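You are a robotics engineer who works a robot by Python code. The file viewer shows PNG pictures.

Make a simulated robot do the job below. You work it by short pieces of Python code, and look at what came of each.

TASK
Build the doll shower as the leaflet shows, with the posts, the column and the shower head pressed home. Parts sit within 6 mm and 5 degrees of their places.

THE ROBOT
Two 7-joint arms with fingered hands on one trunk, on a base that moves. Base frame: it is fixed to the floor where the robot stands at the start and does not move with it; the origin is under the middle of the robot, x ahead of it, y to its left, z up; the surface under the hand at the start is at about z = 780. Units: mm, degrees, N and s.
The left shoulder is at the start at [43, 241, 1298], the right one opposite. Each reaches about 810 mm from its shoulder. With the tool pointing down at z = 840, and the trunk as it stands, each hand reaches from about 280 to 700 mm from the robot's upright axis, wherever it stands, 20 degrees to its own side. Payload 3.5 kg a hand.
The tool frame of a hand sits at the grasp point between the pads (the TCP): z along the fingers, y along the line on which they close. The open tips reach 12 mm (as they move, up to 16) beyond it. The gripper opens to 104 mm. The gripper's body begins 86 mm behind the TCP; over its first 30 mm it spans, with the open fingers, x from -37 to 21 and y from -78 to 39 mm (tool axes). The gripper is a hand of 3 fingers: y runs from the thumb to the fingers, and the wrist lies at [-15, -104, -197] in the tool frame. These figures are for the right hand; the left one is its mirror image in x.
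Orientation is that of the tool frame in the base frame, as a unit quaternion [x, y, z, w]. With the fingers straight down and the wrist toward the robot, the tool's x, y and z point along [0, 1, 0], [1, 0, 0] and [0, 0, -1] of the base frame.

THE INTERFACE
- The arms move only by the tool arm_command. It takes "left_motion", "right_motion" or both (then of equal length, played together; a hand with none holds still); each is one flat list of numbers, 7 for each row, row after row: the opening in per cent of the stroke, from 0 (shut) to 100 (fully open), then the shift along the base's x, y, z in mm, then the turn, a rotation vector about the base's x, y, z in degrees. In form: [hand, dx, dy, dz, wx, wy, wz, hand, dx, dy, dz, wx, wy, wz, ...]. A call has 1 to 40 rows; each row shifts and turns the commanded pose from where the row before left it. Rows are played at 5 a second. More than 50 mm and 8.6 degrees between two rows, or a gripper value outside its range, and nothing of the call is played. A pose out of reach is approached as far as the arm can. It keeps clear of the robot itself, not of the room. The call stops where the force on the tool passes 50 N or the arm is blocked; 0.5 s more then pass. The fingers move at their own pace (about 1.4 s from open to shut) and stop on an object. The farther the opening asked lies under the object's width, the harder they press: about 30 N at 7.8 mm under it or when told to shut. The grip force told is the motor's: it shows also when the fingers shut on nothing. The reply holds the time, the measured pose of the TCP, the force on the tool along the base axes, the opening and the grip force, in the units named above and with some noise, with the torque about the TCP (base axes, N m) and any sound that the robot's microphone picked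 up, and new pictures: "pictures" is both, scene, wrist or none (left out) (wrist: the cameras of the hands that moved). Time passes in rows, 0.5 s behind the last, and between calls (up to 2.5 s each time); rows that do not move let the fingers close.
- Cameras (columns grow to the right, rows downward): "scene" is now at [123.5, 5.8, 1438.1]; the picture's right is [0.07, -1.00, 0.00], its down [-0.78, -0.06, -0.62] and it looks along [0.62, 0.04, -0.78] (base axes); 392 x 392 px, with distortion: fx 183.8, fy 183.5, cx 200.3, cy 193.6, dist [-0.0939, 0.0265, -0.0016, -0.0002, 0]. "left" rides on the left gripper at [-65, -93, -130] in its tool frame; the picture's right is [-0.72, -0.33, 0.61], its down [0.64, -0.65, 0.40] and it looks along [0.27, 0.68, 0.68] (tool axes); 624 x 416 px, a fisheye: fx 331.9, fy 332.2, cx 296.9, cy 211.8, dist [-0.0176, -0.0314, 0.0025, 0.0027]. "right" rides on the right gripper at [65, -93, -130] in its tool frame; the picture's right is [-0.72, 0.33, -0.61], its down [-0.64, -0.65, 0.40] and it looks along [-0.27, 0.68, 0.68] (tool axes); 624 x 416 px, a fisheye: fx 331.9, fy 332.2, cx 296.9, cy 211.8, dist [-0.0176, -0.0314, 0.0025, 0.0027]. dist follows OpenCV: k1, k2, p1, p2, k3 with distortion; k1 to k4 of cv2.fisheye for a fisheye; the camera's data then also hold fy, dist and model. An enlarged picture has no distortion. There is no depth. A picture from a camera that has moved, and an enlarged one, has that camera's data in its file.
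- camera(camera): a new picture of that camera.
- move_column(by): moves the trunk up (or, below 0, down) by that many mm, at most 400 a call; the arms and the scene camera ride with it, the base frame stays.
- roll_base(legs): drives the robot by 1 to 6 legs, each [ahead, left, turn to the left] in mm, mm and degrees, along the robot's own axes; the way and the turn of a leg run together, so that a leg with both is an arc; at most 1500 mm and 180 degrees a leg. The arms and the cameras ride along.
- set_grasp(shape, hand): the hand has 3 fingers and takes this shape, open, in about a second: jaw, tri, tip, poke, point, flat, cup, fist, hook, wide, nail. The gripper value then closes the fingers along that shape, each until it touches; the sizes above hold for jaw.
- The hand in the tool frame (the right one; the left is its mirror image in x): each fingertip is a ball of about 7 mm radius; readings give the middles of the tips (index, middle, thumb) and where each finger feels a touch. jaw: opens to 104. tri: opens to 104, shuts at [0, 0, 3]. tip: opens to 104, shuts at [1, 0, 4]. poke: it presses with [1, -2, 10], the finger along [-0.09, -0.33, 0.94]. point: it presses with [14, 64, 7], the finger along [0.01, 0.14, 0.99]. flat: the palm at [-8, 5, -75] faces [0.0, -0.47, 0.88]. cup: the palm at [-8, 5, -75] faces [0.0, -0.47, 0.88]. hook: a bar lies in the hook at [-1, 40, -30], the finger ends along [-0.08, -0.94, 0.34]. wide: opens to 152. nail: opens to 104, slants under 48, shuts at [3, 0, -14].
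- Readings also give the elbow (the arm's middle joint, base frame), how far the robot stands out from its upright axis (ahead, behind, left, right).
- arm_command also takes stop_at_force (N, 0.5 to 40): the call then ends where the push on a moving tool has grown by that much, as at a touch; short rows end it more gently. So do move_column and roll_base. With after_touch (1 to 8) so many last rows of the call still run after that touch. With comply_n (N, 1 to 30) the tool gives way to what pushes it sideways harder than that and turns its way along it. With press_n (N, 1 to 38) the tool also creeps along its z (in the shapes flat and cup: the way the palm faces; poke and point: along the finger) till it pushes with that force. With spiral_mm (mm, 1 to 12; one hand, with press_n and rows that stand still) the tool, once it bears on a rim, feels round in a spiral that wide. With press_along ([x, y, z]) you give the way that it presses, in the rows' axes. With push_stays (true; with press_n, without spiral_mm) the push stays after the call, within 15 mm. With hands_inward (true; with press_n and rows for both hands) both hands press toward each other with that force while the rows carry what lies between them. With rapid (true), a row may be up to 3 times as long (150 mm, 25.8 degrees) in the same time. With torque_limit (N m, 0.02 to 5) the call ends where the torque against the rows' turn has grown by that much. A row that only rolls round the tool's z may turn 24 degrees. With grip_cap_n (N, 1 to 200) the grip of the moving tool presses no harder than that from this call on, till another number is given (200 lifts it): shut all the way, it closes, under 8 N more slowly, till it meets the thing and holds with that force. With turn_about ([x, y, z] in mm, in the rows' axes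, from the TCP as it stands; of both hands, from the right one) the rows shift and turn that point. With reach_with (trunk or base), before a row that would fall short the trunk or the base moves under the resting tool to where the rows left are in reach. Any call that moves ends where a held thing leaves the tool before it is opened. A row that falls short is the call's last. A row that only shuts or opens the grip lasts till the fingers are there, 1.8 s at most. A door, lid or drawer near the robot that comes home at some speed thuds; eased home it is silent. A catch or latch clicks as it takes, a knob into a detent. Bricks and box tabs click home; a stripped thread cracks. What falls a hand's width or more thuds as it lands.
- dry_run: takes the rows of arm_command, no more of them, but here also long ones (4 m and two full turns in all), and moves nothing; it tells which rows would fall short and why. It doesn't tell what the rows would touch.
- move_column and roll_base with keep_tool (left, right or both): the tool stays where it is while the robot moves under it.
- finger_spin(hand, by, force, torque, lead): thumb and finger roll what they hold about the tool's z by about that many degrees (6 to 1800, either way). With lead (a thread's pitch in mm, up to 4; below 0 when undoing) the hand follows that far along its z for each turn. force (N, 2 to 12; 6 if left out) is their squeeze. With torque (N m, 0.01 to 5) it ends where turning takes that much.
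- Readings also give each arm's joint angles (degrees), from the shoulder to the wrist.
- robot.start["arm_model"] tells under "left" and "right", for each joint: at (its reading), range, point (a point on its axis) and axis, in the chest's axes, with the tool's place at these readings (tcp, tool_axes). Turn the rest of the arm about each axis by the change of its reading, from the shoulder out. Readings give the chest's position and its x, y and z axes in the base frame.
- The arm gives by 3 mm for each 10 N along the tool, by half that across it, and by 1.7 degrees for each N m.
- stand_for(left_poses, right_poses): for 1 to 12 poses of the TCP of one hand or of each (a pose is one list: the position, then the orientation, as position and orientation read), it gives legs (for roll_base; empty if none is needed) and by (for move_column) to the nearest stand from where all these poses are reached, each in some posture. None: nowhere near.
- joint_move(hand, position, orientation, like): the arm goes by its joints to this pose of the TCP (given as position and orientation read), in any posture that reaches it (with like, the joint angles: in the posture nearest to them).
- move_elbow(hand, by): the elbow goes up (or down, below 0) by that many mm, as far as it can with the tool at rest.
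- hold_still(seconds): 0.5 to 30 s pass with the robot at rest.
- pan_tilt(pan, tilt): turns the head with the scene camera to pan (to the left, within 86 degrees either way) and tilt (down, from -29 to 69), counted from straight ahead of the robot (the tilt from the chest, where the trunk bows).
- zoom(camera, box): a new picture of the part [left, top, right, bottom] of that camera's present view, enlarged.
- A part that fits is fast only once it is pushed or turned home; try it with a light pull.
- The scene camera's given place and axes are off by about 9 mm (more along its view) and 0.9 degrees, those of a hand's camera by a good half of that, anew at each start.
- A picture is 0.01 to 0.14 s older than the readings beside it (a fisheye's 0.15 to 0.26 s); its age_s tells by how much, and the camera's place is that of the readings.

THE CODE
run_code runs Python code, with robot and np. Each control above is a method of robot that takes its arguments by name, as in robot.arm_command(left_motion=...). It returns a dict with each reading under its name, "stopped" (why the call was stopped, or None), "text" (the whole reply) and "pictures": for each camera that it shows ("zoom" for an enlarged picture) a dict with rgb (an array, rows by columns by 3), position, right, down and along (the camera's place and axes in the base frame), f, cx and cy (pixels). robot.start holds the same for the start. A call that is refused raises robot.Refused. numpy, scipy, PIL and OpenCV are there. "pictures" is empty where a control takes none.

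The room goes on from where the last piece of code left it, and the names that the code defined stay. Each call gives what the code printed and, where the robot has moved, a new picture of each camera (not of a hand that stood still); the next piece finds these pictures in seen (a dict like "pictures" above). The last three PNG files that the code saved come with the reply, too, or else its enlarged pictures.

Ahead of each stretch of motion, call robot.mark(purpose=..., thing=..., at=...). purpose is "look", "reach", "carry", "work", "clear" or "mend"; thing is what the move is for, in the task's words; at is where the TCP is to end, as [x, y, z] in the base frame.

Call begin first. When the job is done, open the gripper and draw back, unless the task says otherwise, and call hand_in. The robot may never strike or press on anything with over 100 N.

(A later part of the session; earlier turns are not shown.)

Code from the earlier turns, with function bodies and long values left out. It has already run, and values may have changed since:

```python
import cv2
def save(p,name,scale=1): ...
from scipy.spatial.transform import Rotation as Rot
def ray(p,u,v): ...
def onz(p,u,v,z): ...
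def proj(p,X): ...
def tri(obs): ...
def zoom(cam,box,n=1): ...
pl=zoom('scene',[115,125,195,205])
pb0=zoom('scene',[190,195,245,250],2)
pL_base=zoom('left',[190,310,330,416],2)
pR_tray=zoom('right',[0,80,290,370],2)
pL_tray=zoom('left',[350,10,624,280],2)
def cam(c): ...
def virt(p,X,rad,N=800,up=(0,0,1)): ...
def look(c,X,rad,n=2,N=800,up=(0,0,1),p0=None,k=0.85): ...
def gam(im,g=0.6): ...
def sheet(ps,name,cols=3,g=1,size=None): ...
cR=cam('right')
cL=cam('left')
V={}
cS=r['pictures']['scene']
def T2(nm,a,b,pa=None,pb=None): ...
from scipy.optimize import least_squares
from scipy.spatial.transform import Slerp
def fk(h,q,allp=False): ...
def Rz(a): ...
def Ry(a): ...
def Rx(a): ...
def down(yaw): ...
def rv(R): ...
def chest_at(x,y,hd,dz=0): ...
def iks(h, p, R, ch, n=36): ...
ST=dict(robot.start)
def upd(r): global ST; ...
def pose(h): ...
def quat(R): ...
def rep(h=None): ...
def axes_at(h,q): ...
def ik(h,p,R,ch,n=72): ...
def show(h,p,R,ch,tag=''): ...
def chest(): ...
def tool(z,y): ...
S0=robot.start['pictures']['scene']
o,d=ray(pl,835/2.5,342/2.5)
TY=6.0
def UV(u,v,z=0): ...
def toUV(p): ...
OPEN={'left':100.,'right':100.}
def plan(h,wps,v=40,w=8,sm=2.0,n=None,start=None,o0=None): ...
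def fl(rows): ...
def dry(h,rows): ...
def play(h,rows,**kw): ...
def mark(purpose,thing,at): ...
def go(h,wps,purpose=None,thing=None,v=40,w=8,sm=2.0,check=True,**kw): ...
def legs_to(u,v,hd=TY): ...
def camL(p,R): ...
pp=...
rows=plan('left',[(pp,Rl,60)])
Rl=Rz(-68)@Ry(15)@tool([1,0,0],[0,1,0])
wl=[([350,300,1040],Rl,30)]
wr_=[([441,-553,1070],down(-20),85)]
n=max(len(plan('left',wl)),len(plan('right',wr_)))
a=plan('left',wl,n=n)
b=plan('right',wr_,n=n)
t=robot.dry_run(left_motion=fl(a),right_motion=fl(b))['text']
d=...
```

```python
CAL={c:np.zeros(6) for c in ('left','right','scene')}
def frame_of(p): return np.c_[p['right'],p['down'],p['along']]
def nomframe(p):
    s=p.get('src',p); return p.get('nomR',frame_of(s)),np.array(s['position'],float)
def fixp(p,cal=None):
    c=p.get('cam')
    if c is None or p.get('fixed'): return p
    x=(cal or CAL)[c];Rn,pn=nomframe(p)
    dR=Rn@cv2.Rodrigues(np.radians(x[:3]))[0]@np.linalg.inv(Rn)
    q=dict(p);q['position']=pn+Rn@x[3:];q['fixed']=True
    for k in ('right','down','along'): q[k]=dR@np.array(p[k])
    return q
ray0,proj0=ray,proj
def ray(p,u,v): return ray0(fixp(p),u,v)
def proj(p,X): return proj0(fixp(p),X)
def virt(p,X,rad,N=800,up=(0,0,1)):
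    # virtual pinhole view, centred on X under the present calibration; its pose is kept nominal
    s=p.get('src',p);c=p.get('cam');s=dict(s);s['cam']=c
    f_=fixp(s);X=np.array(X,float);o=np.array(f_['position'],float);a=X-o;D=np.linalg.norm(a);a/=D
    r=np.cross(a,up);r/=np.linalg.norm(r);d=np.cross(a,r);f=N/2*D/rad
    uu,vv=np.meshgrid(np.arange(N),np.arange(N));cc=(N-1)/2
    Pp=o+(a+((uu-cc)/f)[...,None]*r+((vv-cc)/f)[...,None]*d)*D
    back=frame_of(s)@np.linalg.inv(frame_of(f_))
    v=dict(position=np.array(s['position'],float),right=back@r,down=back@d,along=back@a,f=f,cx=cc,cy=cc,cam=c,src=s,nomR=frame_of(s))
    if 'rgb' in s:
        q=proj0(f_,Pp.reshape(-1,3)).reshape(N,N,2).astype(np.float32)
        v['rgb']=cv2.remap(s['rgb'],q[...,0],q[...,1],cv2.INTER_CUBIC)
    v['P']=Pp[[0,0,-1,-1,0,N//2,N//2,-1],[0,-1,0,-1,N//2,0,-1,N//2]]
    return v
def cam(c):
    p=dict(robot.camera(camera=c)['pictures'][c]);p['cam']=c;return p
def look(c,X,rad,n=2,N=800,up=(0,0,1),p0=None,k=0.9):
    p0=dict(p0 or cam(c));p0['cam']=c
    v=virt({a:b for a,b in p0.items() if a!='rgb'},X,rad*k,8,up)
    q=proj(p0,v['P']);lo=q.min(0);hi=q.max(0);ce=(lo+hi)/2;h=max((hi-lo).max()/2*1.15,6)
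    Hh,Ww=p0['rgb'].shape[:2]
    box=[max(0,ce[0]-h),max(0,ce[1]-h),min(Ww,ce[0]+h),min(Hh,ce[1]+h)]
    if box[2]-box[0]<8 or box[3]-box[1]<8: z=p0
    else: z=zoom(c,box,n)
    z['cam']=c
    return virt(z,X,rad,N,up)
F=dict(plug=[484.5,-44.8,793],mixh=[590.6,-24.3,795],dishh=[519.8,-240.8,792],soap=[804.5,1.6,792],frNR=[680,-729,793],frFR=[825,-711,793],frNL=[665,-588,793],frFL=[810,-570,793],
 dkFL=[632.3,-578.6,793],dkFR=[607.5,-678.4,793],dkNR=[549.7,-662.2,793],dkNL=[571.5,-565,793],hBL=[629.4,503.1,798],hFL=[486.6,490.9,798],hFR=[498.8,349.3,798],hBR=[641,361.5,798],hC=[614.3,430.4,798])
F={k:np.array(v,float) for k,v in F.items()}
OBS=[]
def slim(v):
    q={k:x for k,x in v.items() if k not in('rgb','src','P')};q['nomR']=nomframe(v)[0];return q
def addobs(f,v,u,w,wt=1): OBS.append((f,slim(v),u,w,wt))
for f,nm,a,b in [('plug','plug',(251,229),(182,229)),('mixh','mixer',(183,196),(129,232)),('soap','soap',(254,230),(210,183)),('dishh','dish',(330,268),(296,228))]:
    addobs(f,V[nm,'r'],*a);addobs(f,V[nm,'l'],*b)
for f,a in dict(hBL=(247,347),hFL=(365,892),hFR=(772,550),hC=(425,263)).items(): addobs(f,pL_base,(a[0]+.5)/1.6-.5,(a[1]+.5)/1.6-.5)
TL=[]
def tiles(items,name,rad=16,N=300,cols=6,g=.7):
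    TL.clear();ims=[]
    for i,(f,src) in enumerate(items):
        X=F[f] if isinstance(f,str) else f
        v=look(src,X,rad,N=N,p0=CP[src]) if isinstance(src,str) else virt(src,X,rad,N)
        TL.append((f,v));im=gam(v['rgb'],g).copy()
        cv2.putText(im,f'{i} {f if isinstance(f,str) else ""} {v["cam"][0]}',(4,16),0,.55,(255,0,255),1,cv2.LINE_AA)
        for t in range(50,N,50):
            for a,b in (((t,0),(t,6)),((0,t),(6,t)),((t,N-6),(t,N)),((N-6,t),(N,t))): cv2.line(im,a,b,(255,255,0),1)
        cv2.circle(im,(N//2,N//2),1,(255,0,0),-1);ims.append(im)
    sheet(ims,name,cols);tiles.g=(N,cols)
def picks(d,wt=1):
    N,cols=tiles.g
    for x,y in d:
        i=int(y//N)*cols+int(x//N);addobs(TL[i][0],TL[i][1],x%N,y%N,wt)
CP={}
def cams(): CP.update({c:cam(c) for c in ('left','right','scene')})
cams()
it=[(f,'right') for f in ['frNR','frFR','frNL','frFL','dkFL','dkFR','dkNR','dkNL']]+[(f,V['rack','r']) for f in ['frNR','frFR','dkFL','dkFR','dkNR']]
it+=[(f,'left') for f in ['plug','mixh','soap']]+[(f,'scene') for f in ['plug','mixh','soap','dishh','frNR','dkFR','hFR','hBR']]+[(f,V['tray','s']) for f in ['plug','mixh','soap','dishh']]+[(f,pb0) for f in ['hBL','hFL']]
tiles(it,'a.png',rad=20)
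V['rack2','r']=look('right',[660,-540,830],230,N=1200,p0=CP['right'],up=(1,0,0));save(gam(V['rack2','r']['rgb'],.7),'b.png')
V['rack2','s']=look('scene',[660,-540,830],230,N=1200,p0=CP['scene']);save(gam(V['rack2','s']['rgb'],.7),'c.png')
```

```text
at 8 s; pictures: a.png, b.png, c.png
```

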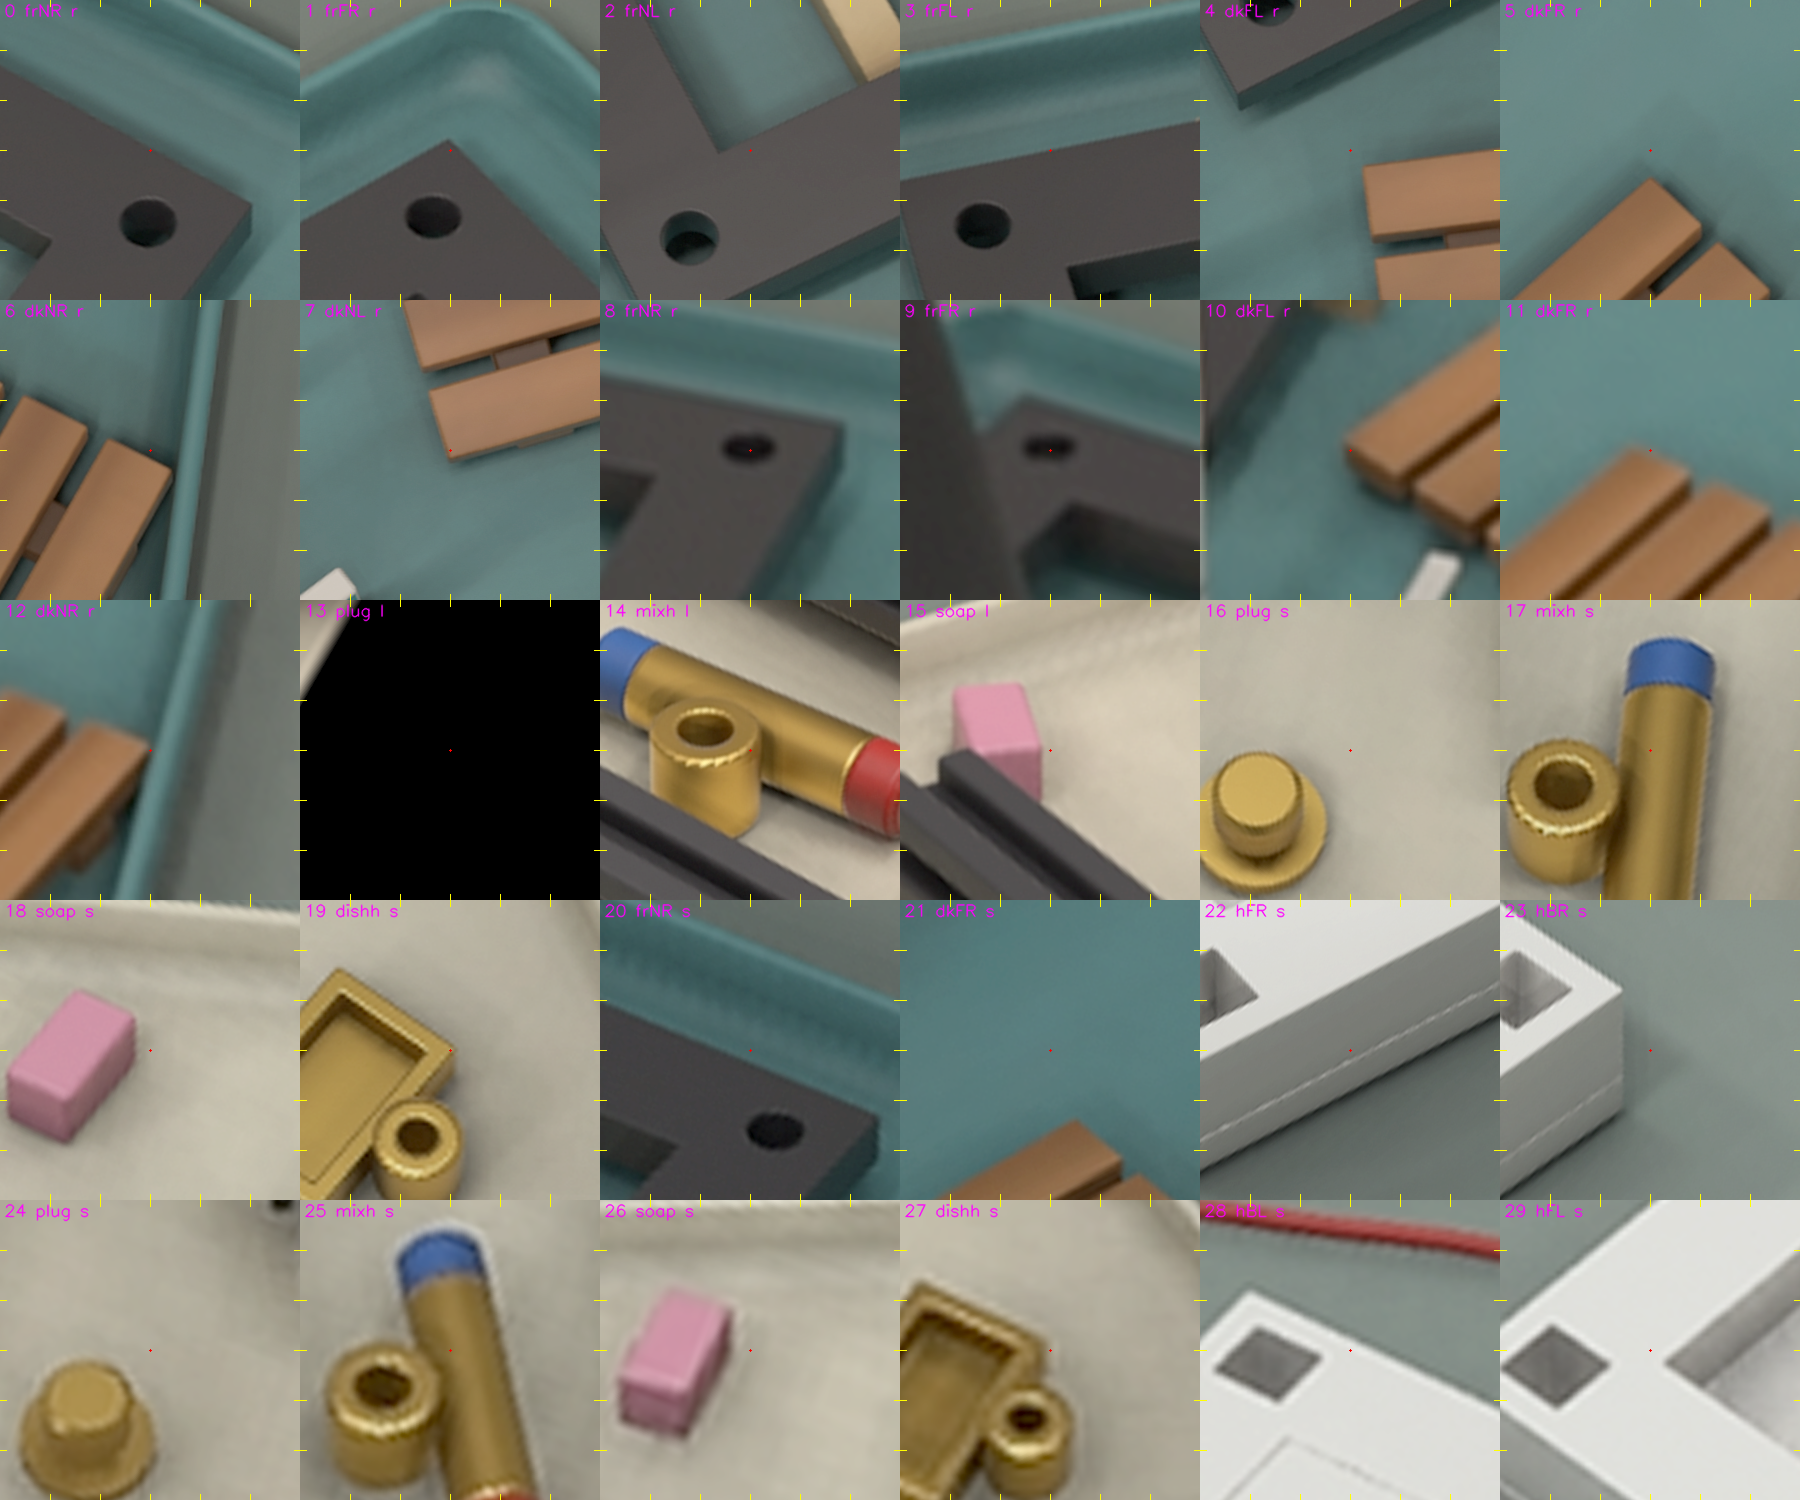

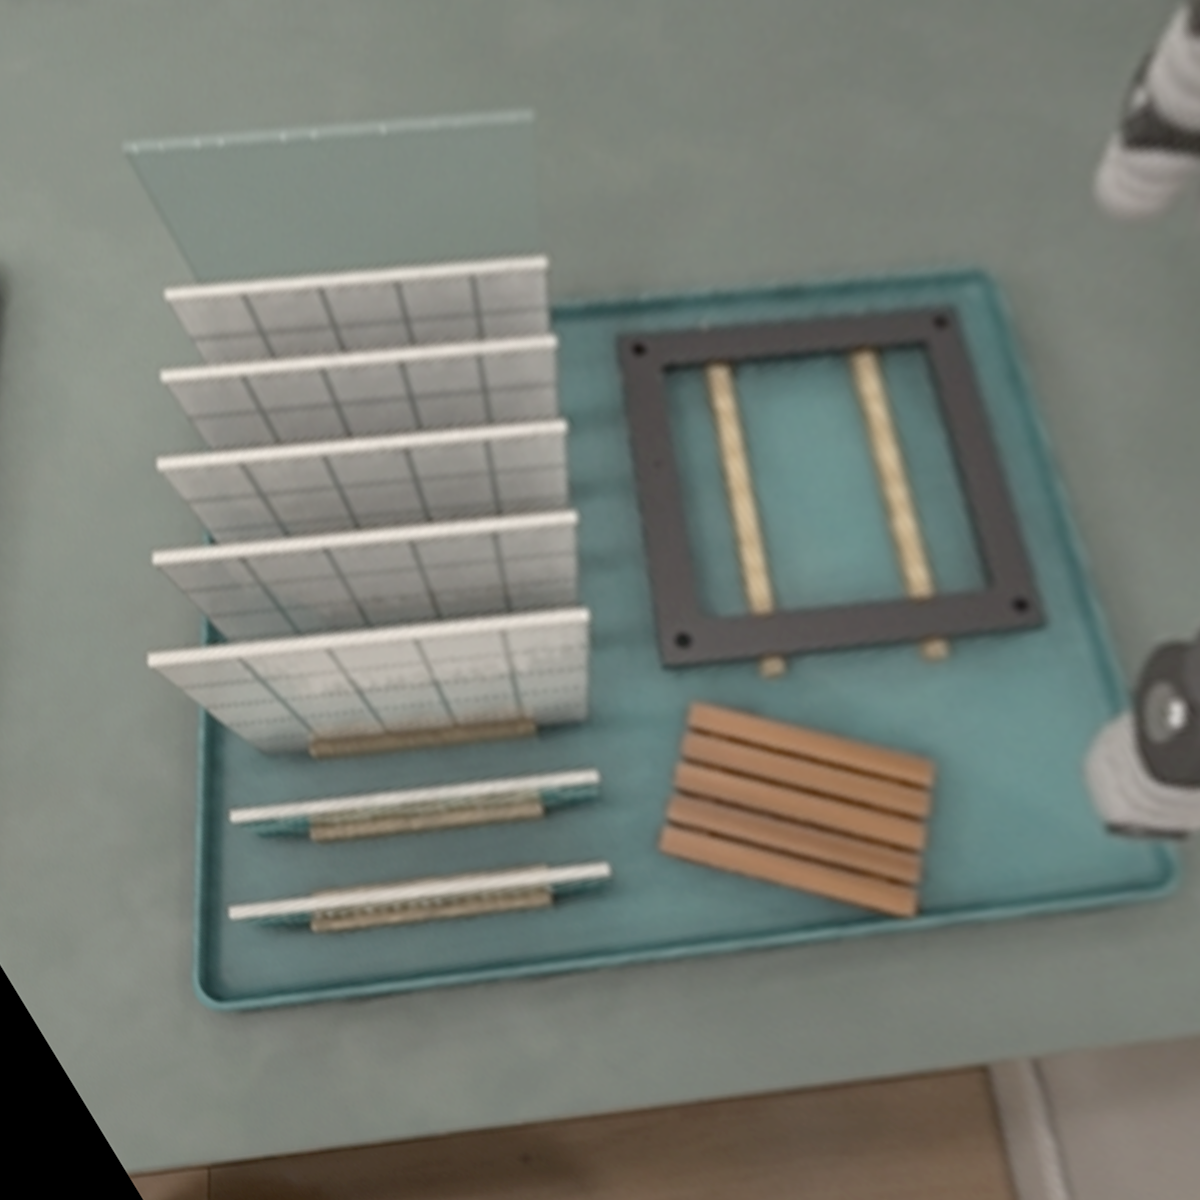

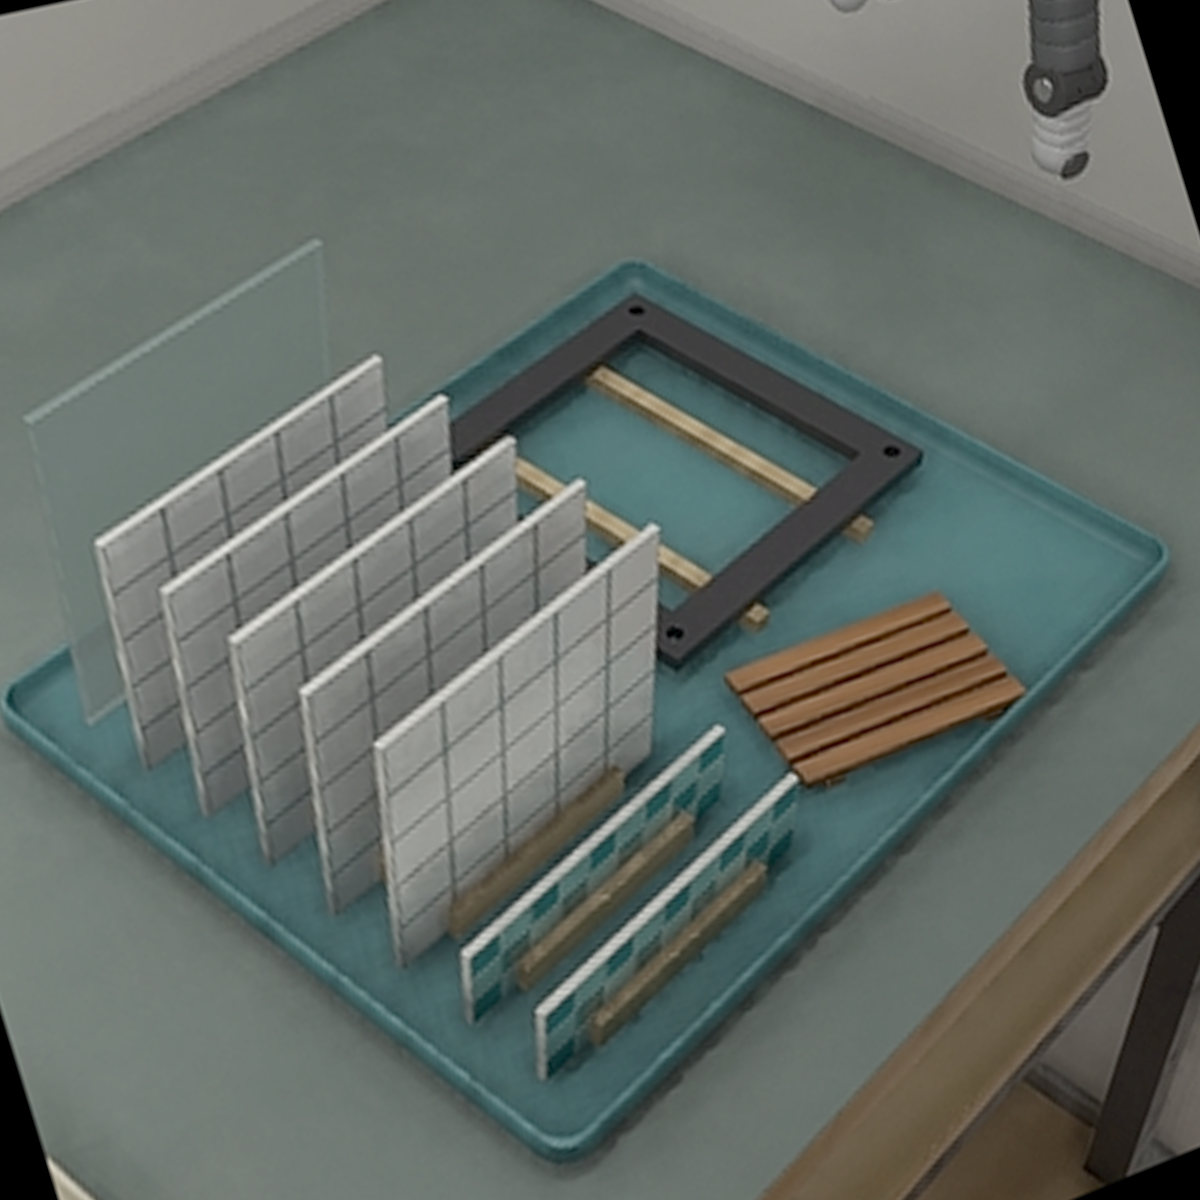

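```python
picks([(148,222),(433,217),(690,237),(983,226),(1363,167),(1650,178),(172,470),(448,460),(748,448),(1048,447),(1343,440),(1637,444),(152,744),(705,728),(997,716),(1258,790),(1563,784),(71,1046),(418,1137),(775,1130),(1076,1120),(1214,992),(1517,990),(88,1395),(382,1387),(676,1342),(1027,1418),(1268,1363),(1555,1366)])
for f,a in dict(frFR=(636,310),frNL=(675,633),dkFL=(724,676),dkNR=(1025,688),dkNL=(805,779)).items(): addobs(f,V['rack2','s'],*a,.5)
for nm,(r_,s_) in dict(b1L=((231,913),(539,1012)),b1R=((609,869),(795,776)),b2L=((231,817),(465,952)),b2R=((598,776),(722,728)),t1L=((149,660),(378,743)),t1R=((588,613),(656,525)),t2L=((153,557),(303,689)),t2R=((577,516),(582,480)),t3L=((158,464),(232,637)),t3R=((566,425),(512,437)),t4L=((161,375),(164,588)),t4R=((557,340),(445,396)),t5L=((165,294),(97,541)),t5R=((548,260),(379,356)),gL=((125,147),(28,418)),gR=((533,113),(319,241))).items():
    F[nm]=tri([(V['rack2','r'],*r_),(V['rack2','s'],*s_)])[0];addobs(nm,V['rack2','r'],*r_,.4);addobs(nm,V['rack2','s'],*s_,.4)
def bundle(verbose=True,top=6):
    names=sorted({o[0] for o in OBS if sum(1 for q in OBS if q[0]==o[0])>1});cs=['left','right','scene']
    ob=[o for o in OBS if o[0] in names]
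    ci=np.array([cs.index(o[1]['cam']) for o in ob]);fi=np.array([names.index(o[0]) for o in ob])
    Rn=np.array([o[1]['nomR'] for o in ob]);pn=np.array([o[1]['position'] for o in ob]);wt=np.array([o[4] for o in ob])
    dc=np.array([np.linalg.solve(o[1]['nomR'],ray0(o[1],o[2],o[3])[1]) for o in ob])
    def res(x):
        C=x[:18].reshape(3,6);X=x[18:].reshape(-1,3)
        d=np.einsum('nij,nj->ni',Rn,Rot.from_rotvec(np.radians(C[ci,:3])).apply(dc));d/=np.linalg.norm(d,axis=1)[:,None]
        o=pn+np.einsum('nij,nj->ni',Rn,C[ci,3:]);w=X[fi]-o
        return np.cross(w,d),np.linalg.norm(w,axis=1)
    def f(x):
        e,D=res(x);C=x[:18].reshape(3,6)
        return np.r_[(e*(wt/(.15+D*.0004))[:,None]).ravel(),(C/np.array([[.35]*3+[3.5]*3]*2+[[.6]*3+[6]*3])).ravel()]
    x0=np.r_[np.concatenate([CAL[c] for c in cs]),np.concatenate([F[n] for n in names])]
    s=least_squares(f,x0,loss='soft_l1',f_scale=2)
    for i,c in enumerate(cs): CAL[c]=s.x[6*i:6*i+6]
    for i,n in enumerate(names): F[n]=s.x[18+3*i:21+3*i]
    sd=np.sqrt(np.diag(np.linalg.pinv(s.jac.T@s.jac)));e=np.linalg.norm(res(s.x)[0],axis=1)
    if verbose:
        for i,c in enumerate(cs): print(c,CAL[c],'+-',sd[6*i:6*i+6],'rms %.2f'%np.sqrt(np.mean(e[ci==i]**2)))
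        print([(ob[i][0],ob[i][1]['cam'],round(e[i],2)) for i in np.argsort(-e)[:top]])
    bundle.sd={n:sd[18+3*i:21+3*i] for i,n in enumerate(names)}
bundle()
for n in F: print(n,toUV(F[n]),bundle.sd.get(n))
```

```text
left [-0.43 -0.06  0.12 -0.89  0.98 -4.35] +- [0.16 0.17 0.1  1.79 1.71 1.92] rms 0.19
right [ 0.15 -0.41  0.73  1.15 -0.73 -2.3 ] +- [0.13 0.12 0.11 1.51 2.05 1.44] rms 0.14
scene [-0.2   0.4  -0.29 -6.66 -5.44 13.95] +- [0.17 0.12 0.09 2.73 2.54 1.43] rms 0.39
[('dkNR', 'scene', np.float64(1.29)), ('dkNL', 'scene', np.float64(0.97)), ('dkFL', 'scene', np.float64(0.64)), ('frFR', 'scene', np.float64(0.62)), ('gR', 'scene', np.float64(0.6)), ('plug', 'scene', np.float64(0.37))]
plug [473.96 -90.26 797.04] [1.62 0.99 1.38]
mixh [581.59 -81.16 796.47] [1.68 0.89 1.13]
dishh [ 488.32 -286.79  794.17] [1.64 1.39 1.55]
soap [799.38 -77.93 792.4 ] [2.13 0.8  1.26]
frNR [ 594.28 -780.51  795.36] [2.04 1.45 2.13]
frFR [ 738.96 -779.96  794.5 ] [2.35 1.48 2.11]
frNL [ 593.7  -636.42  795.65] [2.1  1.15 2.56]
frFL [ 745.98 -651.55  793.  ] None
dkFL [ 568.5  -637.36  789.1 ] [1.94 1.12 1.76]
dkFR [ 532.87 -730.4   790.09] [1.92 1.26 1.97]
dkNR [ 475.35 -708.87  790.36] [1.83 1.2  1.99]
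dkNL [ 510.33 -615.19  791.91] [1.89 1.09 2.45]
hBL [683.49 453.01 786.99] [5.41 6.37 7.  ]
hFL [534.58 454.26 788.99] [3.39 5.82 6.6 ]
hFR [523.3  293.18 809.55] [ 5.79 11.61 16.  ]
hBR [675.28 292.52 798.  ] None
hC [655.92 363.83 798.  ] None
b1L [ 501.85 -459.06  820.16] [1.98 1.31 2.23]
b1R [ 502.36 -593.98  819.64] [2.02 1.28 2.71]
b2L [ 535.47 -458.98  821.87] [2.04 1.31 2.23]
b2R [ 536.24 -593.7   819.88] [2.11 1.29 2.76]
t1L [ 570.   -459.29  901.35] [2.13 1.38 1.96]
t1R [ 571.22 -594.06  899.97] [2.28 1.31 2.53]
t2L [ 604.35 -458.97  901.43] [2.22 1.38 1.96]
t2R [ 605.26 -593.99  899.73] [2.42 1.32 2.54]
t3L [ 638.05 -458.96  901.36] [2.32 1.39 1.96]
t3R [ 639.21 -593.74  899.92] [2.57 1.33 2.54]
t4L [ 672.13 -458.63  901.64] [2.42 1.39 1.96]
t4R [ 673.51 -593.94  899.55] [2.73 1.35 2.54]
t5L [ 706.45 -458.23  901.  ] [2.53 1.4  1.97]
t5R [ 708.25 -593.95  899.19] [2.89 1.36 2.53]
gL [ 734.52 -459.05  940.01] [2.64 1.43 1.83]
gR [ 735.53 -593.09  939.49] [3.07 1.38 2.3 ]
at 8 s; pictures: none, as the robot has not moved
```

```python
mark('reach','duckboard',[593,-620,919])
upd(robot.move_column(by=-150));rep();print(ST['stands out'],ST['chest axes'])
cams()
it=[(f,'right') for f in ['frNR','frFR','frNL','dkFL','dkFR','dkNR','dkNL','b1R','b2R','t1R']]+[(f,'left') for f in ['mixh','soap','t1L','b1L']]+[(f,'scene') for f in ['plug','soap','dkNR','hFR']]
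tiles(it,'a.png',rad=12)
dkc=np.mean([F[k] for k in ['dkFL','dkFR','dkNR','dkNL']],0)
V['dk','r']=look('right',dkc,85,N=800,p0=CP['right'],up=(1,0,0));V['dk','s']=look('scene',dkc,85,N=800,p0=CP['scene'])
sheet([V['dk','r'],V['dk','s']],'b.png',2,.7)
p,R=pose('right')
sheet([look(c,p+R@[0,-20,-80],150,N=700,p0=CP[c]) for c in ('left','scene')],'c.png',2,.7)
```

```text
left [412.4 218.3 891.4] z [ 0.46 -0.85 -0.26] y [ 0.88  0.47 -0.  ] w 31.0 gf 0.2 F [0.4, -0.2, -0.3] M [0.0, -0.02, 0.0] q [-28.6, 14.6, 38.0, 126.5, 100.8, -53.2, 11.6] el [-19.7, 206.8, 908.7]
right [ 592.7 -620.5  922.9] z [ 0. -0. -1.] y [ 0.97 -0.24  0.  ] w 88.9 gf 0.1 F [-0.2, -0.3, 0.1] M [0.02, -0.01, 0.02] q [3.8, 55.8, 32.4, 108.4, 49.9, -84.8, 15.8] el [236.0, -602.6, 989.3]
base [96.6, -117.0, 6.0] chest [159.7, -110.0, 1151.4] stopped None
left_fingertips: [[-5.5, 21.7, 4.2], [11.5, 21.8, 3.2], [0.3, -24.2, 2.6]]
right_fingertips: [[6.2, 51.1, 4.3], [-10.6, 51.0, 4.6], [-0.6, -53.7, 2.7]]
[509.0, 240.0, 500.0, 597.0] [[0.9791, 0.1032, -0.175], [-0.1048, 0.9945, 0.0], [0.174, 0.0184, 0.9846]]
at 10 s; pictures: scene, right, left, a.png, b.png, c.png
```

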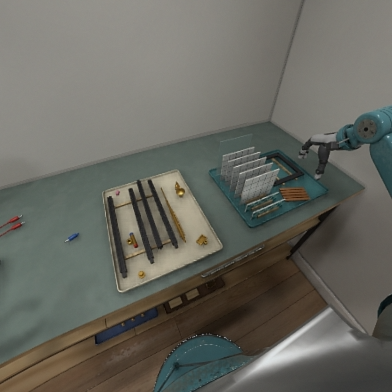

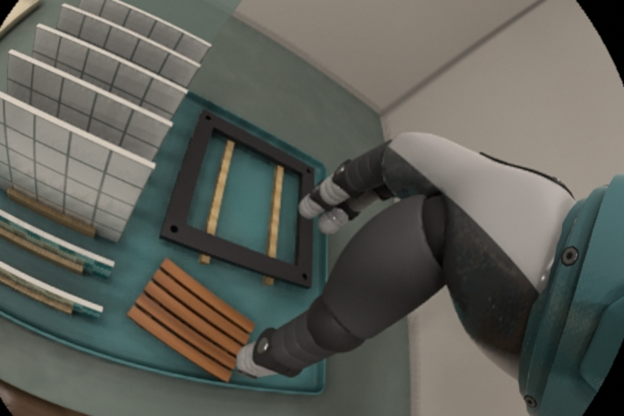

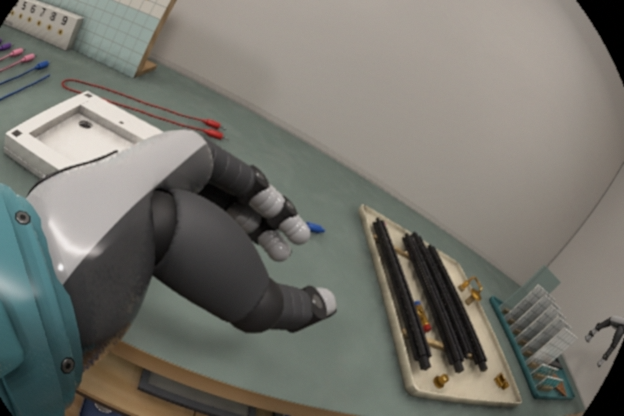

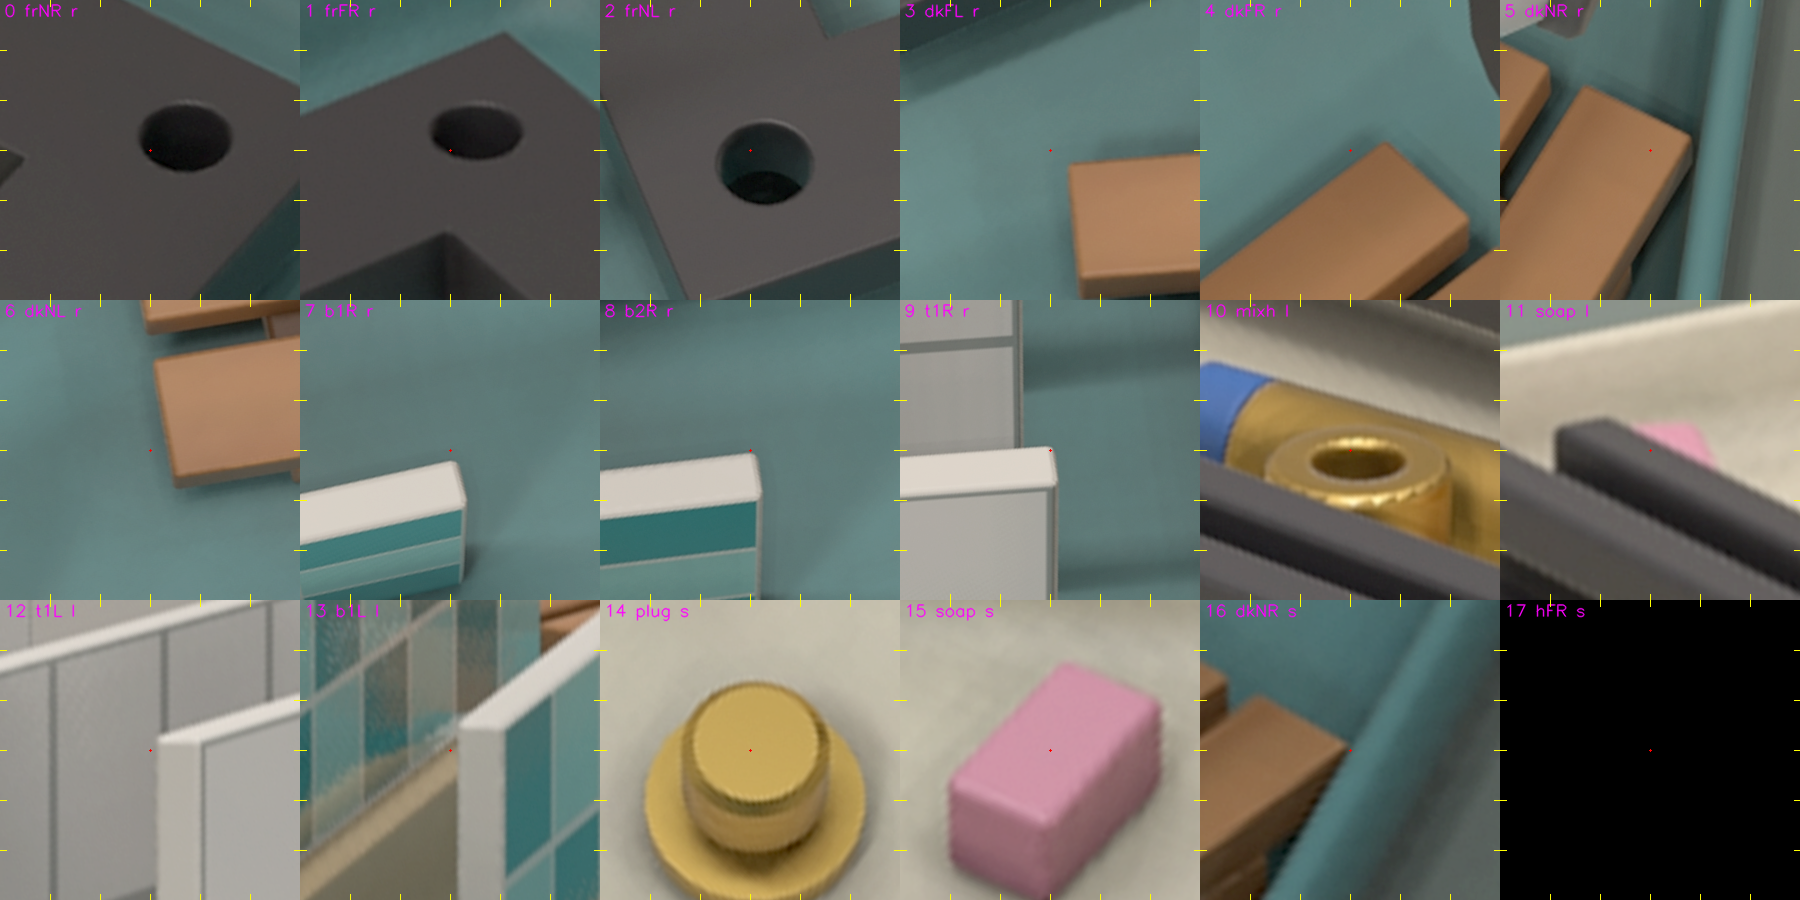

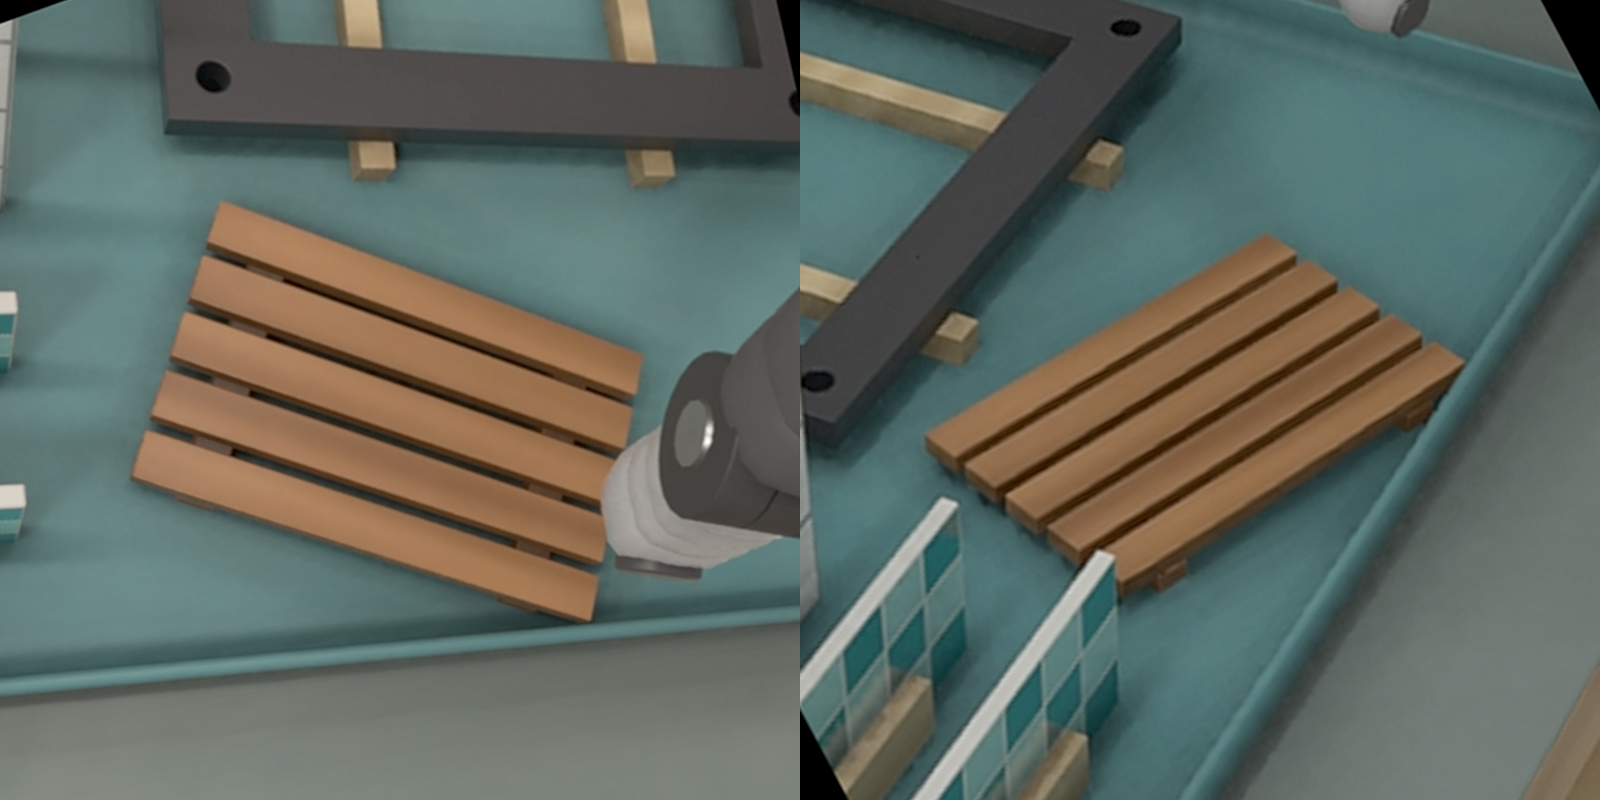

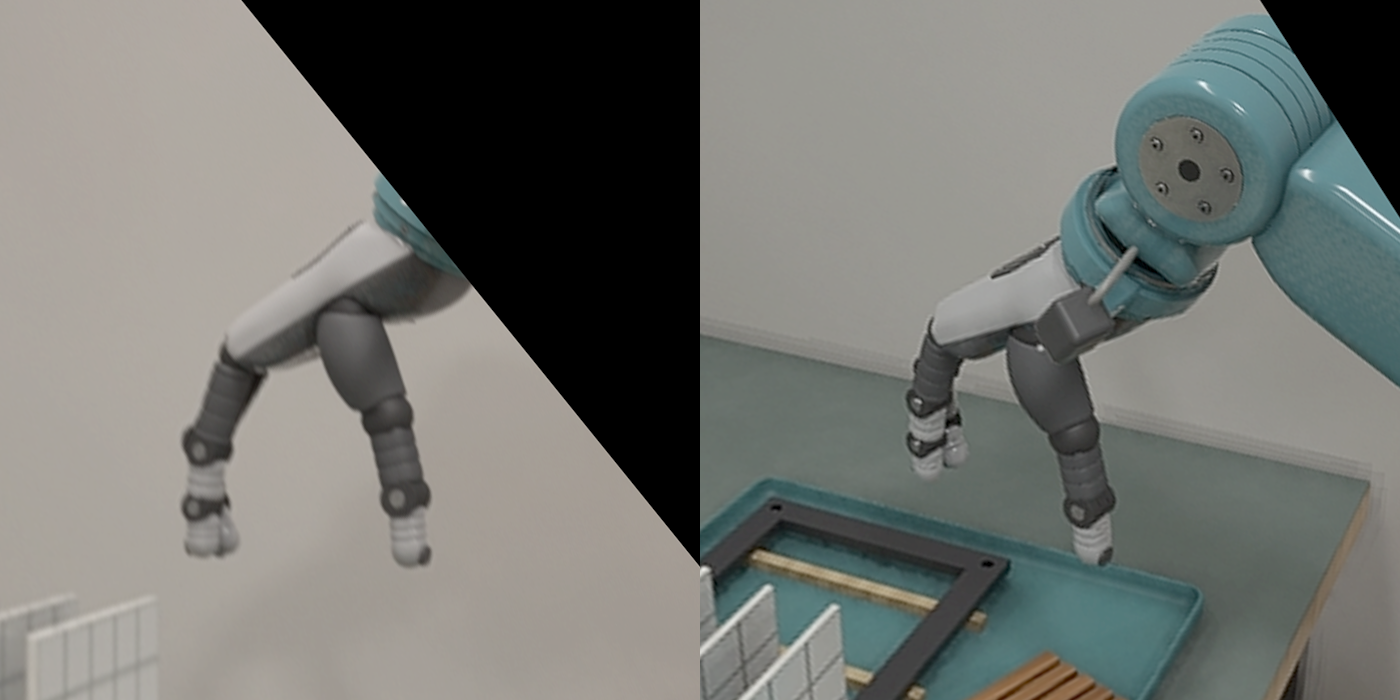

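```python
picks([(186,136),(477,131),(765,162),(1068,164),(1386,141),(1692,137),(174,476),(462,479),(759,472),(1054,465),(1358,460),(182,742),(482,729),(755,742),(1056,742),(1349,745)])
OBS[:]=[o for o in OBS if not(o[0] in('dkNR','dkNL','dkFL') and o[4]==.5)]
for f,a in dict(dkFL=(124,437),dkFR=(473,234),frNR=(326,27),frNL=(17,380)).items(): addobs(f,V['dk','s'],*a)
bundle()
for n in ['dkFL','dkFR','dkNR','dkNL','plug','frNR','frNL','frFR']: print(n,toUV(F[n]),bundle.sd.get(n))
for a in [(50,684),(300,658),(600,627)]: print('rim',toUV(onz(V['dk','r'],*a,790)))
for a in [(355,168),(395,166)]: print('stick',toUV(onz(V['dk','r'],*a,788)))
print('runner foot',tri([(V['dk','r'],216,508),(V['dk','s'],387,578)]))
```

```text
left [-0.47 -0.59  0.14  4.    0.19 -3.74] +- [0.1  0.14 0.07 1.53 1.16 1.51] rms 0.43
right [-0.44 -0.44  0.25 -0.19 -7.85 -0.53] +- [0.05 0.06 0.06 0.86 1.23 1.17] rms 0.59
scene [ -0.11   0.59  -0.49 -10.36  -4.8   14.16] +- [0.08 0.08 0.05 1.65 1.39 1.11] rms 0.57
[('soap', 'right', np.float64(2.18)), ('frFR', 'scene', np.float64(1.59)), ('t1L', 'right', np.float64(1.38)), ('t1R', 'scene', np.float64(1.36)), ('dkFR', 'right', np.float64(1.08)), ('b2R', 'scene', np.float64(0.98))]
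dkFL [ 569.4 -636.1  791.5] [1.57 0.71 1.12]
dkFR [ 533.55 -729.16  793.29] [1.58 0.94 1.31]
dkNR [ 476.08 -707.51  793.92] [1.51 0.81 1.26]
dkNL [ 513.16 -615.48  780.98] [1.78 0.85 5.98]
plug [474.51 -89.79 797.85] [1.42 0.61 1.23]
frNR [ 594.52 -778.15  799.57] [1.63 1.03 1.3 ]
frNL [ 594.49 -635.06  798.09] [1.61 0.72 1.18]
frFR [ 738.09 -777.44  797.61] [1.92 1.02 1.35]
rim [ 472.54 -597.26  790.  ]
rim [ 473.3  -645.52  790.  ]
rim [ 474.29 -711.79  790.  ]
stick [ 579.   -667.34  788.  ]
stick [ 579.78 -676.77  788.  ]
runner foot (array([ 569.23, -576.06,  780.67]), [0.3169772096856897, 0.3169772096858843])
at 10 s; pictures: none, as the robot has not moved
```

```python
for c in ('right','scene'):
    for i in range(4):
        p=cam(c);print(c,p['position'],np.array(p['along'])*100,np.array(p['right'])*100)
def stand_of(o): return o[1].get('stand',None)
for o in OBS:
    pp=o[1]['position']
    o[1]['stand']=0 if any(np.linalg.norm(pp-np.array(q))<3 for q in (cR['position'],cL['position'],cS['position'],pb0['position'])) else 1
def bundle(verbose=True,top=6,sb=(2,2,.15),sf=.004,sv=(.0,.0),commit=True):
    names=sorted({o[0] for o in OBS if sum(1 for q in OBS if q[0]==o[0])>1});cs=['left','right','scene']
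    ob=[o for o in OBS if o[0] in names]
    ci=np.array([cs.index(o[1]['cam']) for o in ob]);fi=np.array([names.index(o[0]) for o in ob]);si=np.array([o[1]['stand'] for o in ob]);ns=si.max()+1
    Rn=np.array([o[1]['nomR'] for o in ob]);pn=np.array([o[1]['position'] for o in ob]);wt=np.array([o[4] for o in ob])
    dc=np.array([np.linalg.solve(o[1]['nomR'],ray0(o[1],o[2],o[3])[1]) for o in ob]);nX=3*len(names)
    def res(x):
        C=x[:21].reshape(3,7);X=x[21:21+nX].reshape(-1,3);B=x[21+nX:].reshape(-1,3)
        d=dc*np.c_[1+C[ci,6]/100,1+C[ci,6]/100,np.ones(len(ci))]
        d=np.einsum('nij,nj->ni',Rn,Rot.from_rotvec(np.radians(C[ci,:3])).apply(d));d/=np.linalg.norm(d,axis=1)[:,None]
        o=pn+np.einsum('nij,nj->ni',Rn,C[ci,3:6])
        Rb=Rot.from_rotvec(np.radians(np.c_[0*si,0*si,B[si,2]]));o=Rb.apply(o)+np.c_[B[si,:2],0*si];d=Rb.apply(d)
        w=X[fi]-o
        return np.cross(w,d),np.linalg.norm(w,axis=1)
    def f(x):
        e,D=res(x);C=x[:21].reshape(3,7);B=x[21+nX:].reshape(-1,3)
        return np.r_[(e*(wt/(.15+D*.0004))[:,None]).ravel(),(C/np.array([[.35]*3+[3.5]*3+[sf*100]]*2+[[.6]*3+[6]*3+[sf*100]])).ravel(),(B/np.array(sb)).ravel(),B[0]*100]
    x0=np.r_[np.concatenate([np.r_[CAL[c][:6],0] for c in cs]),np.concatenate([F[n] for n in names]),np.zeros(3*ns)]
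    s=least_squares(f,x0,loss='soft_l1',f_scale=2)
    sd=np.sqrt(np.diag(np.linalg.pinv(s.jac.T@s.jac)));e=np.linalg.norm(res(s.x)[0],axis=1)
    for i,c in enumerate(cs): print(c,s.x[7*i:7*i+7],'+-',sd[7*i:7*i+7],'rms %.2f'%np.sqrt(np.mean(e[ci==i]**2)))
    print('B',s.x[21+nX:],'cost',s.cost,[(ob[i][0],ob[i][1]['cam'],float(round(e[i],2))) for i in np.argsort(-e)[:top]])
    bundle.X={n:s.x[21+3*i:24+3*i] for i,n in enumerate(names)}
    print({n:toUV(bundle.X[n]).round(1).tolist() for n in ['dkFL','dkFR','frNR','frNL','plug','soap']})
bundle(sb=(3,3,.3),sf=1e-5)
bundle(sb=(.01,.01,.001),sf=.01)
bundle(sb=(3,3,.3),sf=.01)
```

```text
right [ 516.2 -533.4 1052.2] [ 60.05 -42.7  -67.61] [ 13.98 -77.64  61.45]
right [ 516.2 -533.4 1052.2] [ 60.05 -42.7  -67.61] [ 13.98 -77.64  61.45]
right [ 516.2 -533.4 1052.2] [ 60.05 -42.7  -67.61] [ 13.98 -77.64  61.45]
right [ 516.2 -533.4 1052.2] [ 60.05 -42.7  -67.61] [ 13.98 -77.64  61.45]
scene [ 269.9 -135.4 1293.5] [ 63.18 -21.75 -74.4 ] [-32.56 -94.55   0.  ]
scene [ 269.9 -135.4 1293.5] [ 63.18 -21.75 -74.4 ] [-32.56 -94.55   0.  ]
scene [ 269.9 -135.4 1293.5] [ 63.18 -21.75 -74.4 ] [-32.56 -94.55   0.  ]
scene [ 269.9 -135.4 1293.5] [ 63.18 -21.75 -74.4 ] [-32.56 -94.55   0.  ]
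left [-0.49 -0.53  0.14  2.65 -0.97 -2.72 -0.  ] +- [0.12 0.15 0.08 1.98 1.33 1.69 0.  ] rms 0.40
right [-0.34 -0.4   0.19  1.1  -8.51 -0.03  0.  ] +- [0.08 0.08 0.08 1.13 1.47 1.2  0.  ] rms 0.55
scene [ -0.07   0.63  -0.52 -11.3   -5.6   13.71  -0.  ] +- [0.09 0.09 0.07 1.8  1.61 1.19 0.  ] rms 0.54
B [-0.    0.   -0.    0.27 -1.81  0.11] cost 61.42918806269429 [('soap', 'right', 1.75), ('frFR', 'scene', 1.32), ('t1R', 'scene', 1.28), ('dkFR', 'right', 1.17), ('t1L', 'right', 1.15), ('dkNR', 'right', 1.1)]
{'dkFL': [572.3, -638.2, 791.4], 'dkFR': [536.6, -731.7, 793.2], 'frNR': [597.9, -780.6, 799.8], 'frNL': [597.4, -637.1, 798.1], 'plug': [476.5, -90.3, 796.5], 'soap': [802.7, -77.5, 790.7]}
left [-0.48 -0.61  0.16  4.3   0.41 -4.24  0.04] +- [0.11 0.15 0.07 1.63 1.22 2.26 0.48] rms 0.44
right [-0.38 -0.46  0.24 -0.06 -7.04  0.8   0.44] +- [0.06 0.06 0.06 0.9  1.34 1.54 0.28] rms 0.57
scene [-0.13  0.57 -0.51 -9.79 -4.72 12.58 -0.16] +- [0.08 0.08 0.05 1.7  1.4  2.6  0.34] rms 0.57
B [-0.  0.  0.  0. -0. -0.] cost 62.2535782712243 [('soap', 'right', 2.02), ('frFR', 'scene', 1.57), ('t1L', 'right', 1.35), ('t1R', 'scene', 1.24), ('dkFR', 'right', 1.07), ('dkNR', 'right', 0.97)]
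{'dkFL': [568.8, -636.3, 791.7], 'dkFR': [533.0, -729.1, 793.7], 'frNR': [593.8, -777.9, 800.2], 'frNL': [593.9, -635.2, 798.3], 'plug': [474.0, -89.9, 797.4], 'soap': [799.5, -77.3, 791.4]}
left [-0.46 -0.52  0.14  2.28 -0.76 -2.92  0.01] +- [0.12 0.16 0.08 2.08 1.38 2.29 0.47] rms 0.42
right [-0.3  -0.39  0.2   1.5  -8.12  1.47  0.47] +- [0.08 0.08 0.08 1.2  1.55 1.62 0.29] rms 0.52
scene [ -0.07   0.62  -0.53 -10.92  -5.81  12.1   -0.12] +- [0.1  0.09 0.07 1.85 1.64 2.65 0.34] rms 0.55
B [-0.    0.   -0.    0.46 -1.64  0.07] cost 59.730982548002295 [('soap', 'right', 1.6), ('frFR', 'scene', 1.35), ('t1R', 'scene', 1.18), ('dkFR', 'right', 1.16), ('t1L', 'right', 1.12), ('dkNR', 'right', 1.11)]
{'dkFL': [572.0, -638.8, 791.9], 'dkFR': [536.2, -732.1, 793.8], 'frNR': [597.2, -780.7, 800.6], 'frNL': [597.1, -637.7, 798.5], 'plug': [476.7, -90.4, 795.9], 'soap': [802.9, -77.6, 790.7]}
at 10 s; pictures: none, as the robot has not moved
```

```python
for c,cc in (('left',cL),('right',cR)):
    a=robot.start['pictures'][c];print(c,a['position']-cc['position'],rv(frame_of(a)@np.linalg.inv(frame_of(cc))))
for c in ('left','right'):
    p,R=pose(c);print(R.T@(CP[c]['position']-p),(R.T@frame_of(CP[c])*100).ravel())
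    p,R=np.array(robot.start[c+'_position']),Rot.from_quat(robot.start[c+'_orientation']).as_matrix();a=robot.start['pictures'][c];print(R.T@(a['position']-p),(R.T@frame_of(a)*100).ravel())
for c,f in (('right','frNL'),('right','frFR'),('scene','frNR'),('scene','plug'),('left','plug')):
    base=virt(look(c,F[f],12,N=300,p0=CP[c]),F[f],10,200)
    out=[]
    for rad in (25,60,150):
        v=virt(look(c,F[f]+[rad/3,rad/4,0],rad,N=100,p0=CP[c]),F[f],10,200)
        g=lambda v:cv2.GaussianBlur(v['rgb'].mean(2).astype(np.float32),(0,0),4)
        M=cv2.findTransformECC(g(base),g(v),np.eye(2,3,dtype=np.float32),cv2.MOTION_TRANSLATION)[1]
        out.append((M[:,2]*.1).round(2).tolist())
    print(c,f,out)
save(np.zeros((8,8,3),np.uint8),'a.png')
```

```text
left [0. 0. 0.] [ 0. -0. -0.]
right [0. 0. 0.] [-0.  0.  0.]
[ -62.55  -93.66 -129.72] [-72.1   63.96  26.66 -32.64 -65.3   68.34  61.12  40.57  67.96]
[ -64.72  -94.78 -128.66] [-72.    64.04  26.74 -32.56 -65.21  68.47  61.28  40.58  67.8 ]
[  66.1   -94.9  -129.54] [-71.95 -64.02 -26.96  32.48 -65.31  68.39 -61.38  40.44  67.79]
[  66.52  -93.32 -129.63] [-71.86 -64.14 -26.86  32.79 -65.32  68.26 -61.33  40.25  67.95]
right frNL [[0.0, -0.0], [-0.17000000178813934, -0.019999999552965164], [-0.4300000071525574, -0.18000000715255737]]
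right frFR [[-0.009999999776482582, 0.009999999776482582], [0.05999999865889549, 0.0], [-0.25, 0.07999999821186066]]
scene frNR [[0.019999999552965164, 0.009999999776482582], [-0.27000001072883606, -0.10000000149011612], [-0.3400000035762787, -0.2800000011920929]]
scene plug [[-0.03999999910593033, -0.12999999523162842], [-0.05000000074505806, -0.1599999964237213], [-0.14000000059604645, -0.6399999856948853]]
left plug [[-0.0, 0.0], [-0.07000000029802322, 0.029999999329447746], [-0.1899999976158142, 0.10000000149011612]]
at 10 s; pictures: a.png
```

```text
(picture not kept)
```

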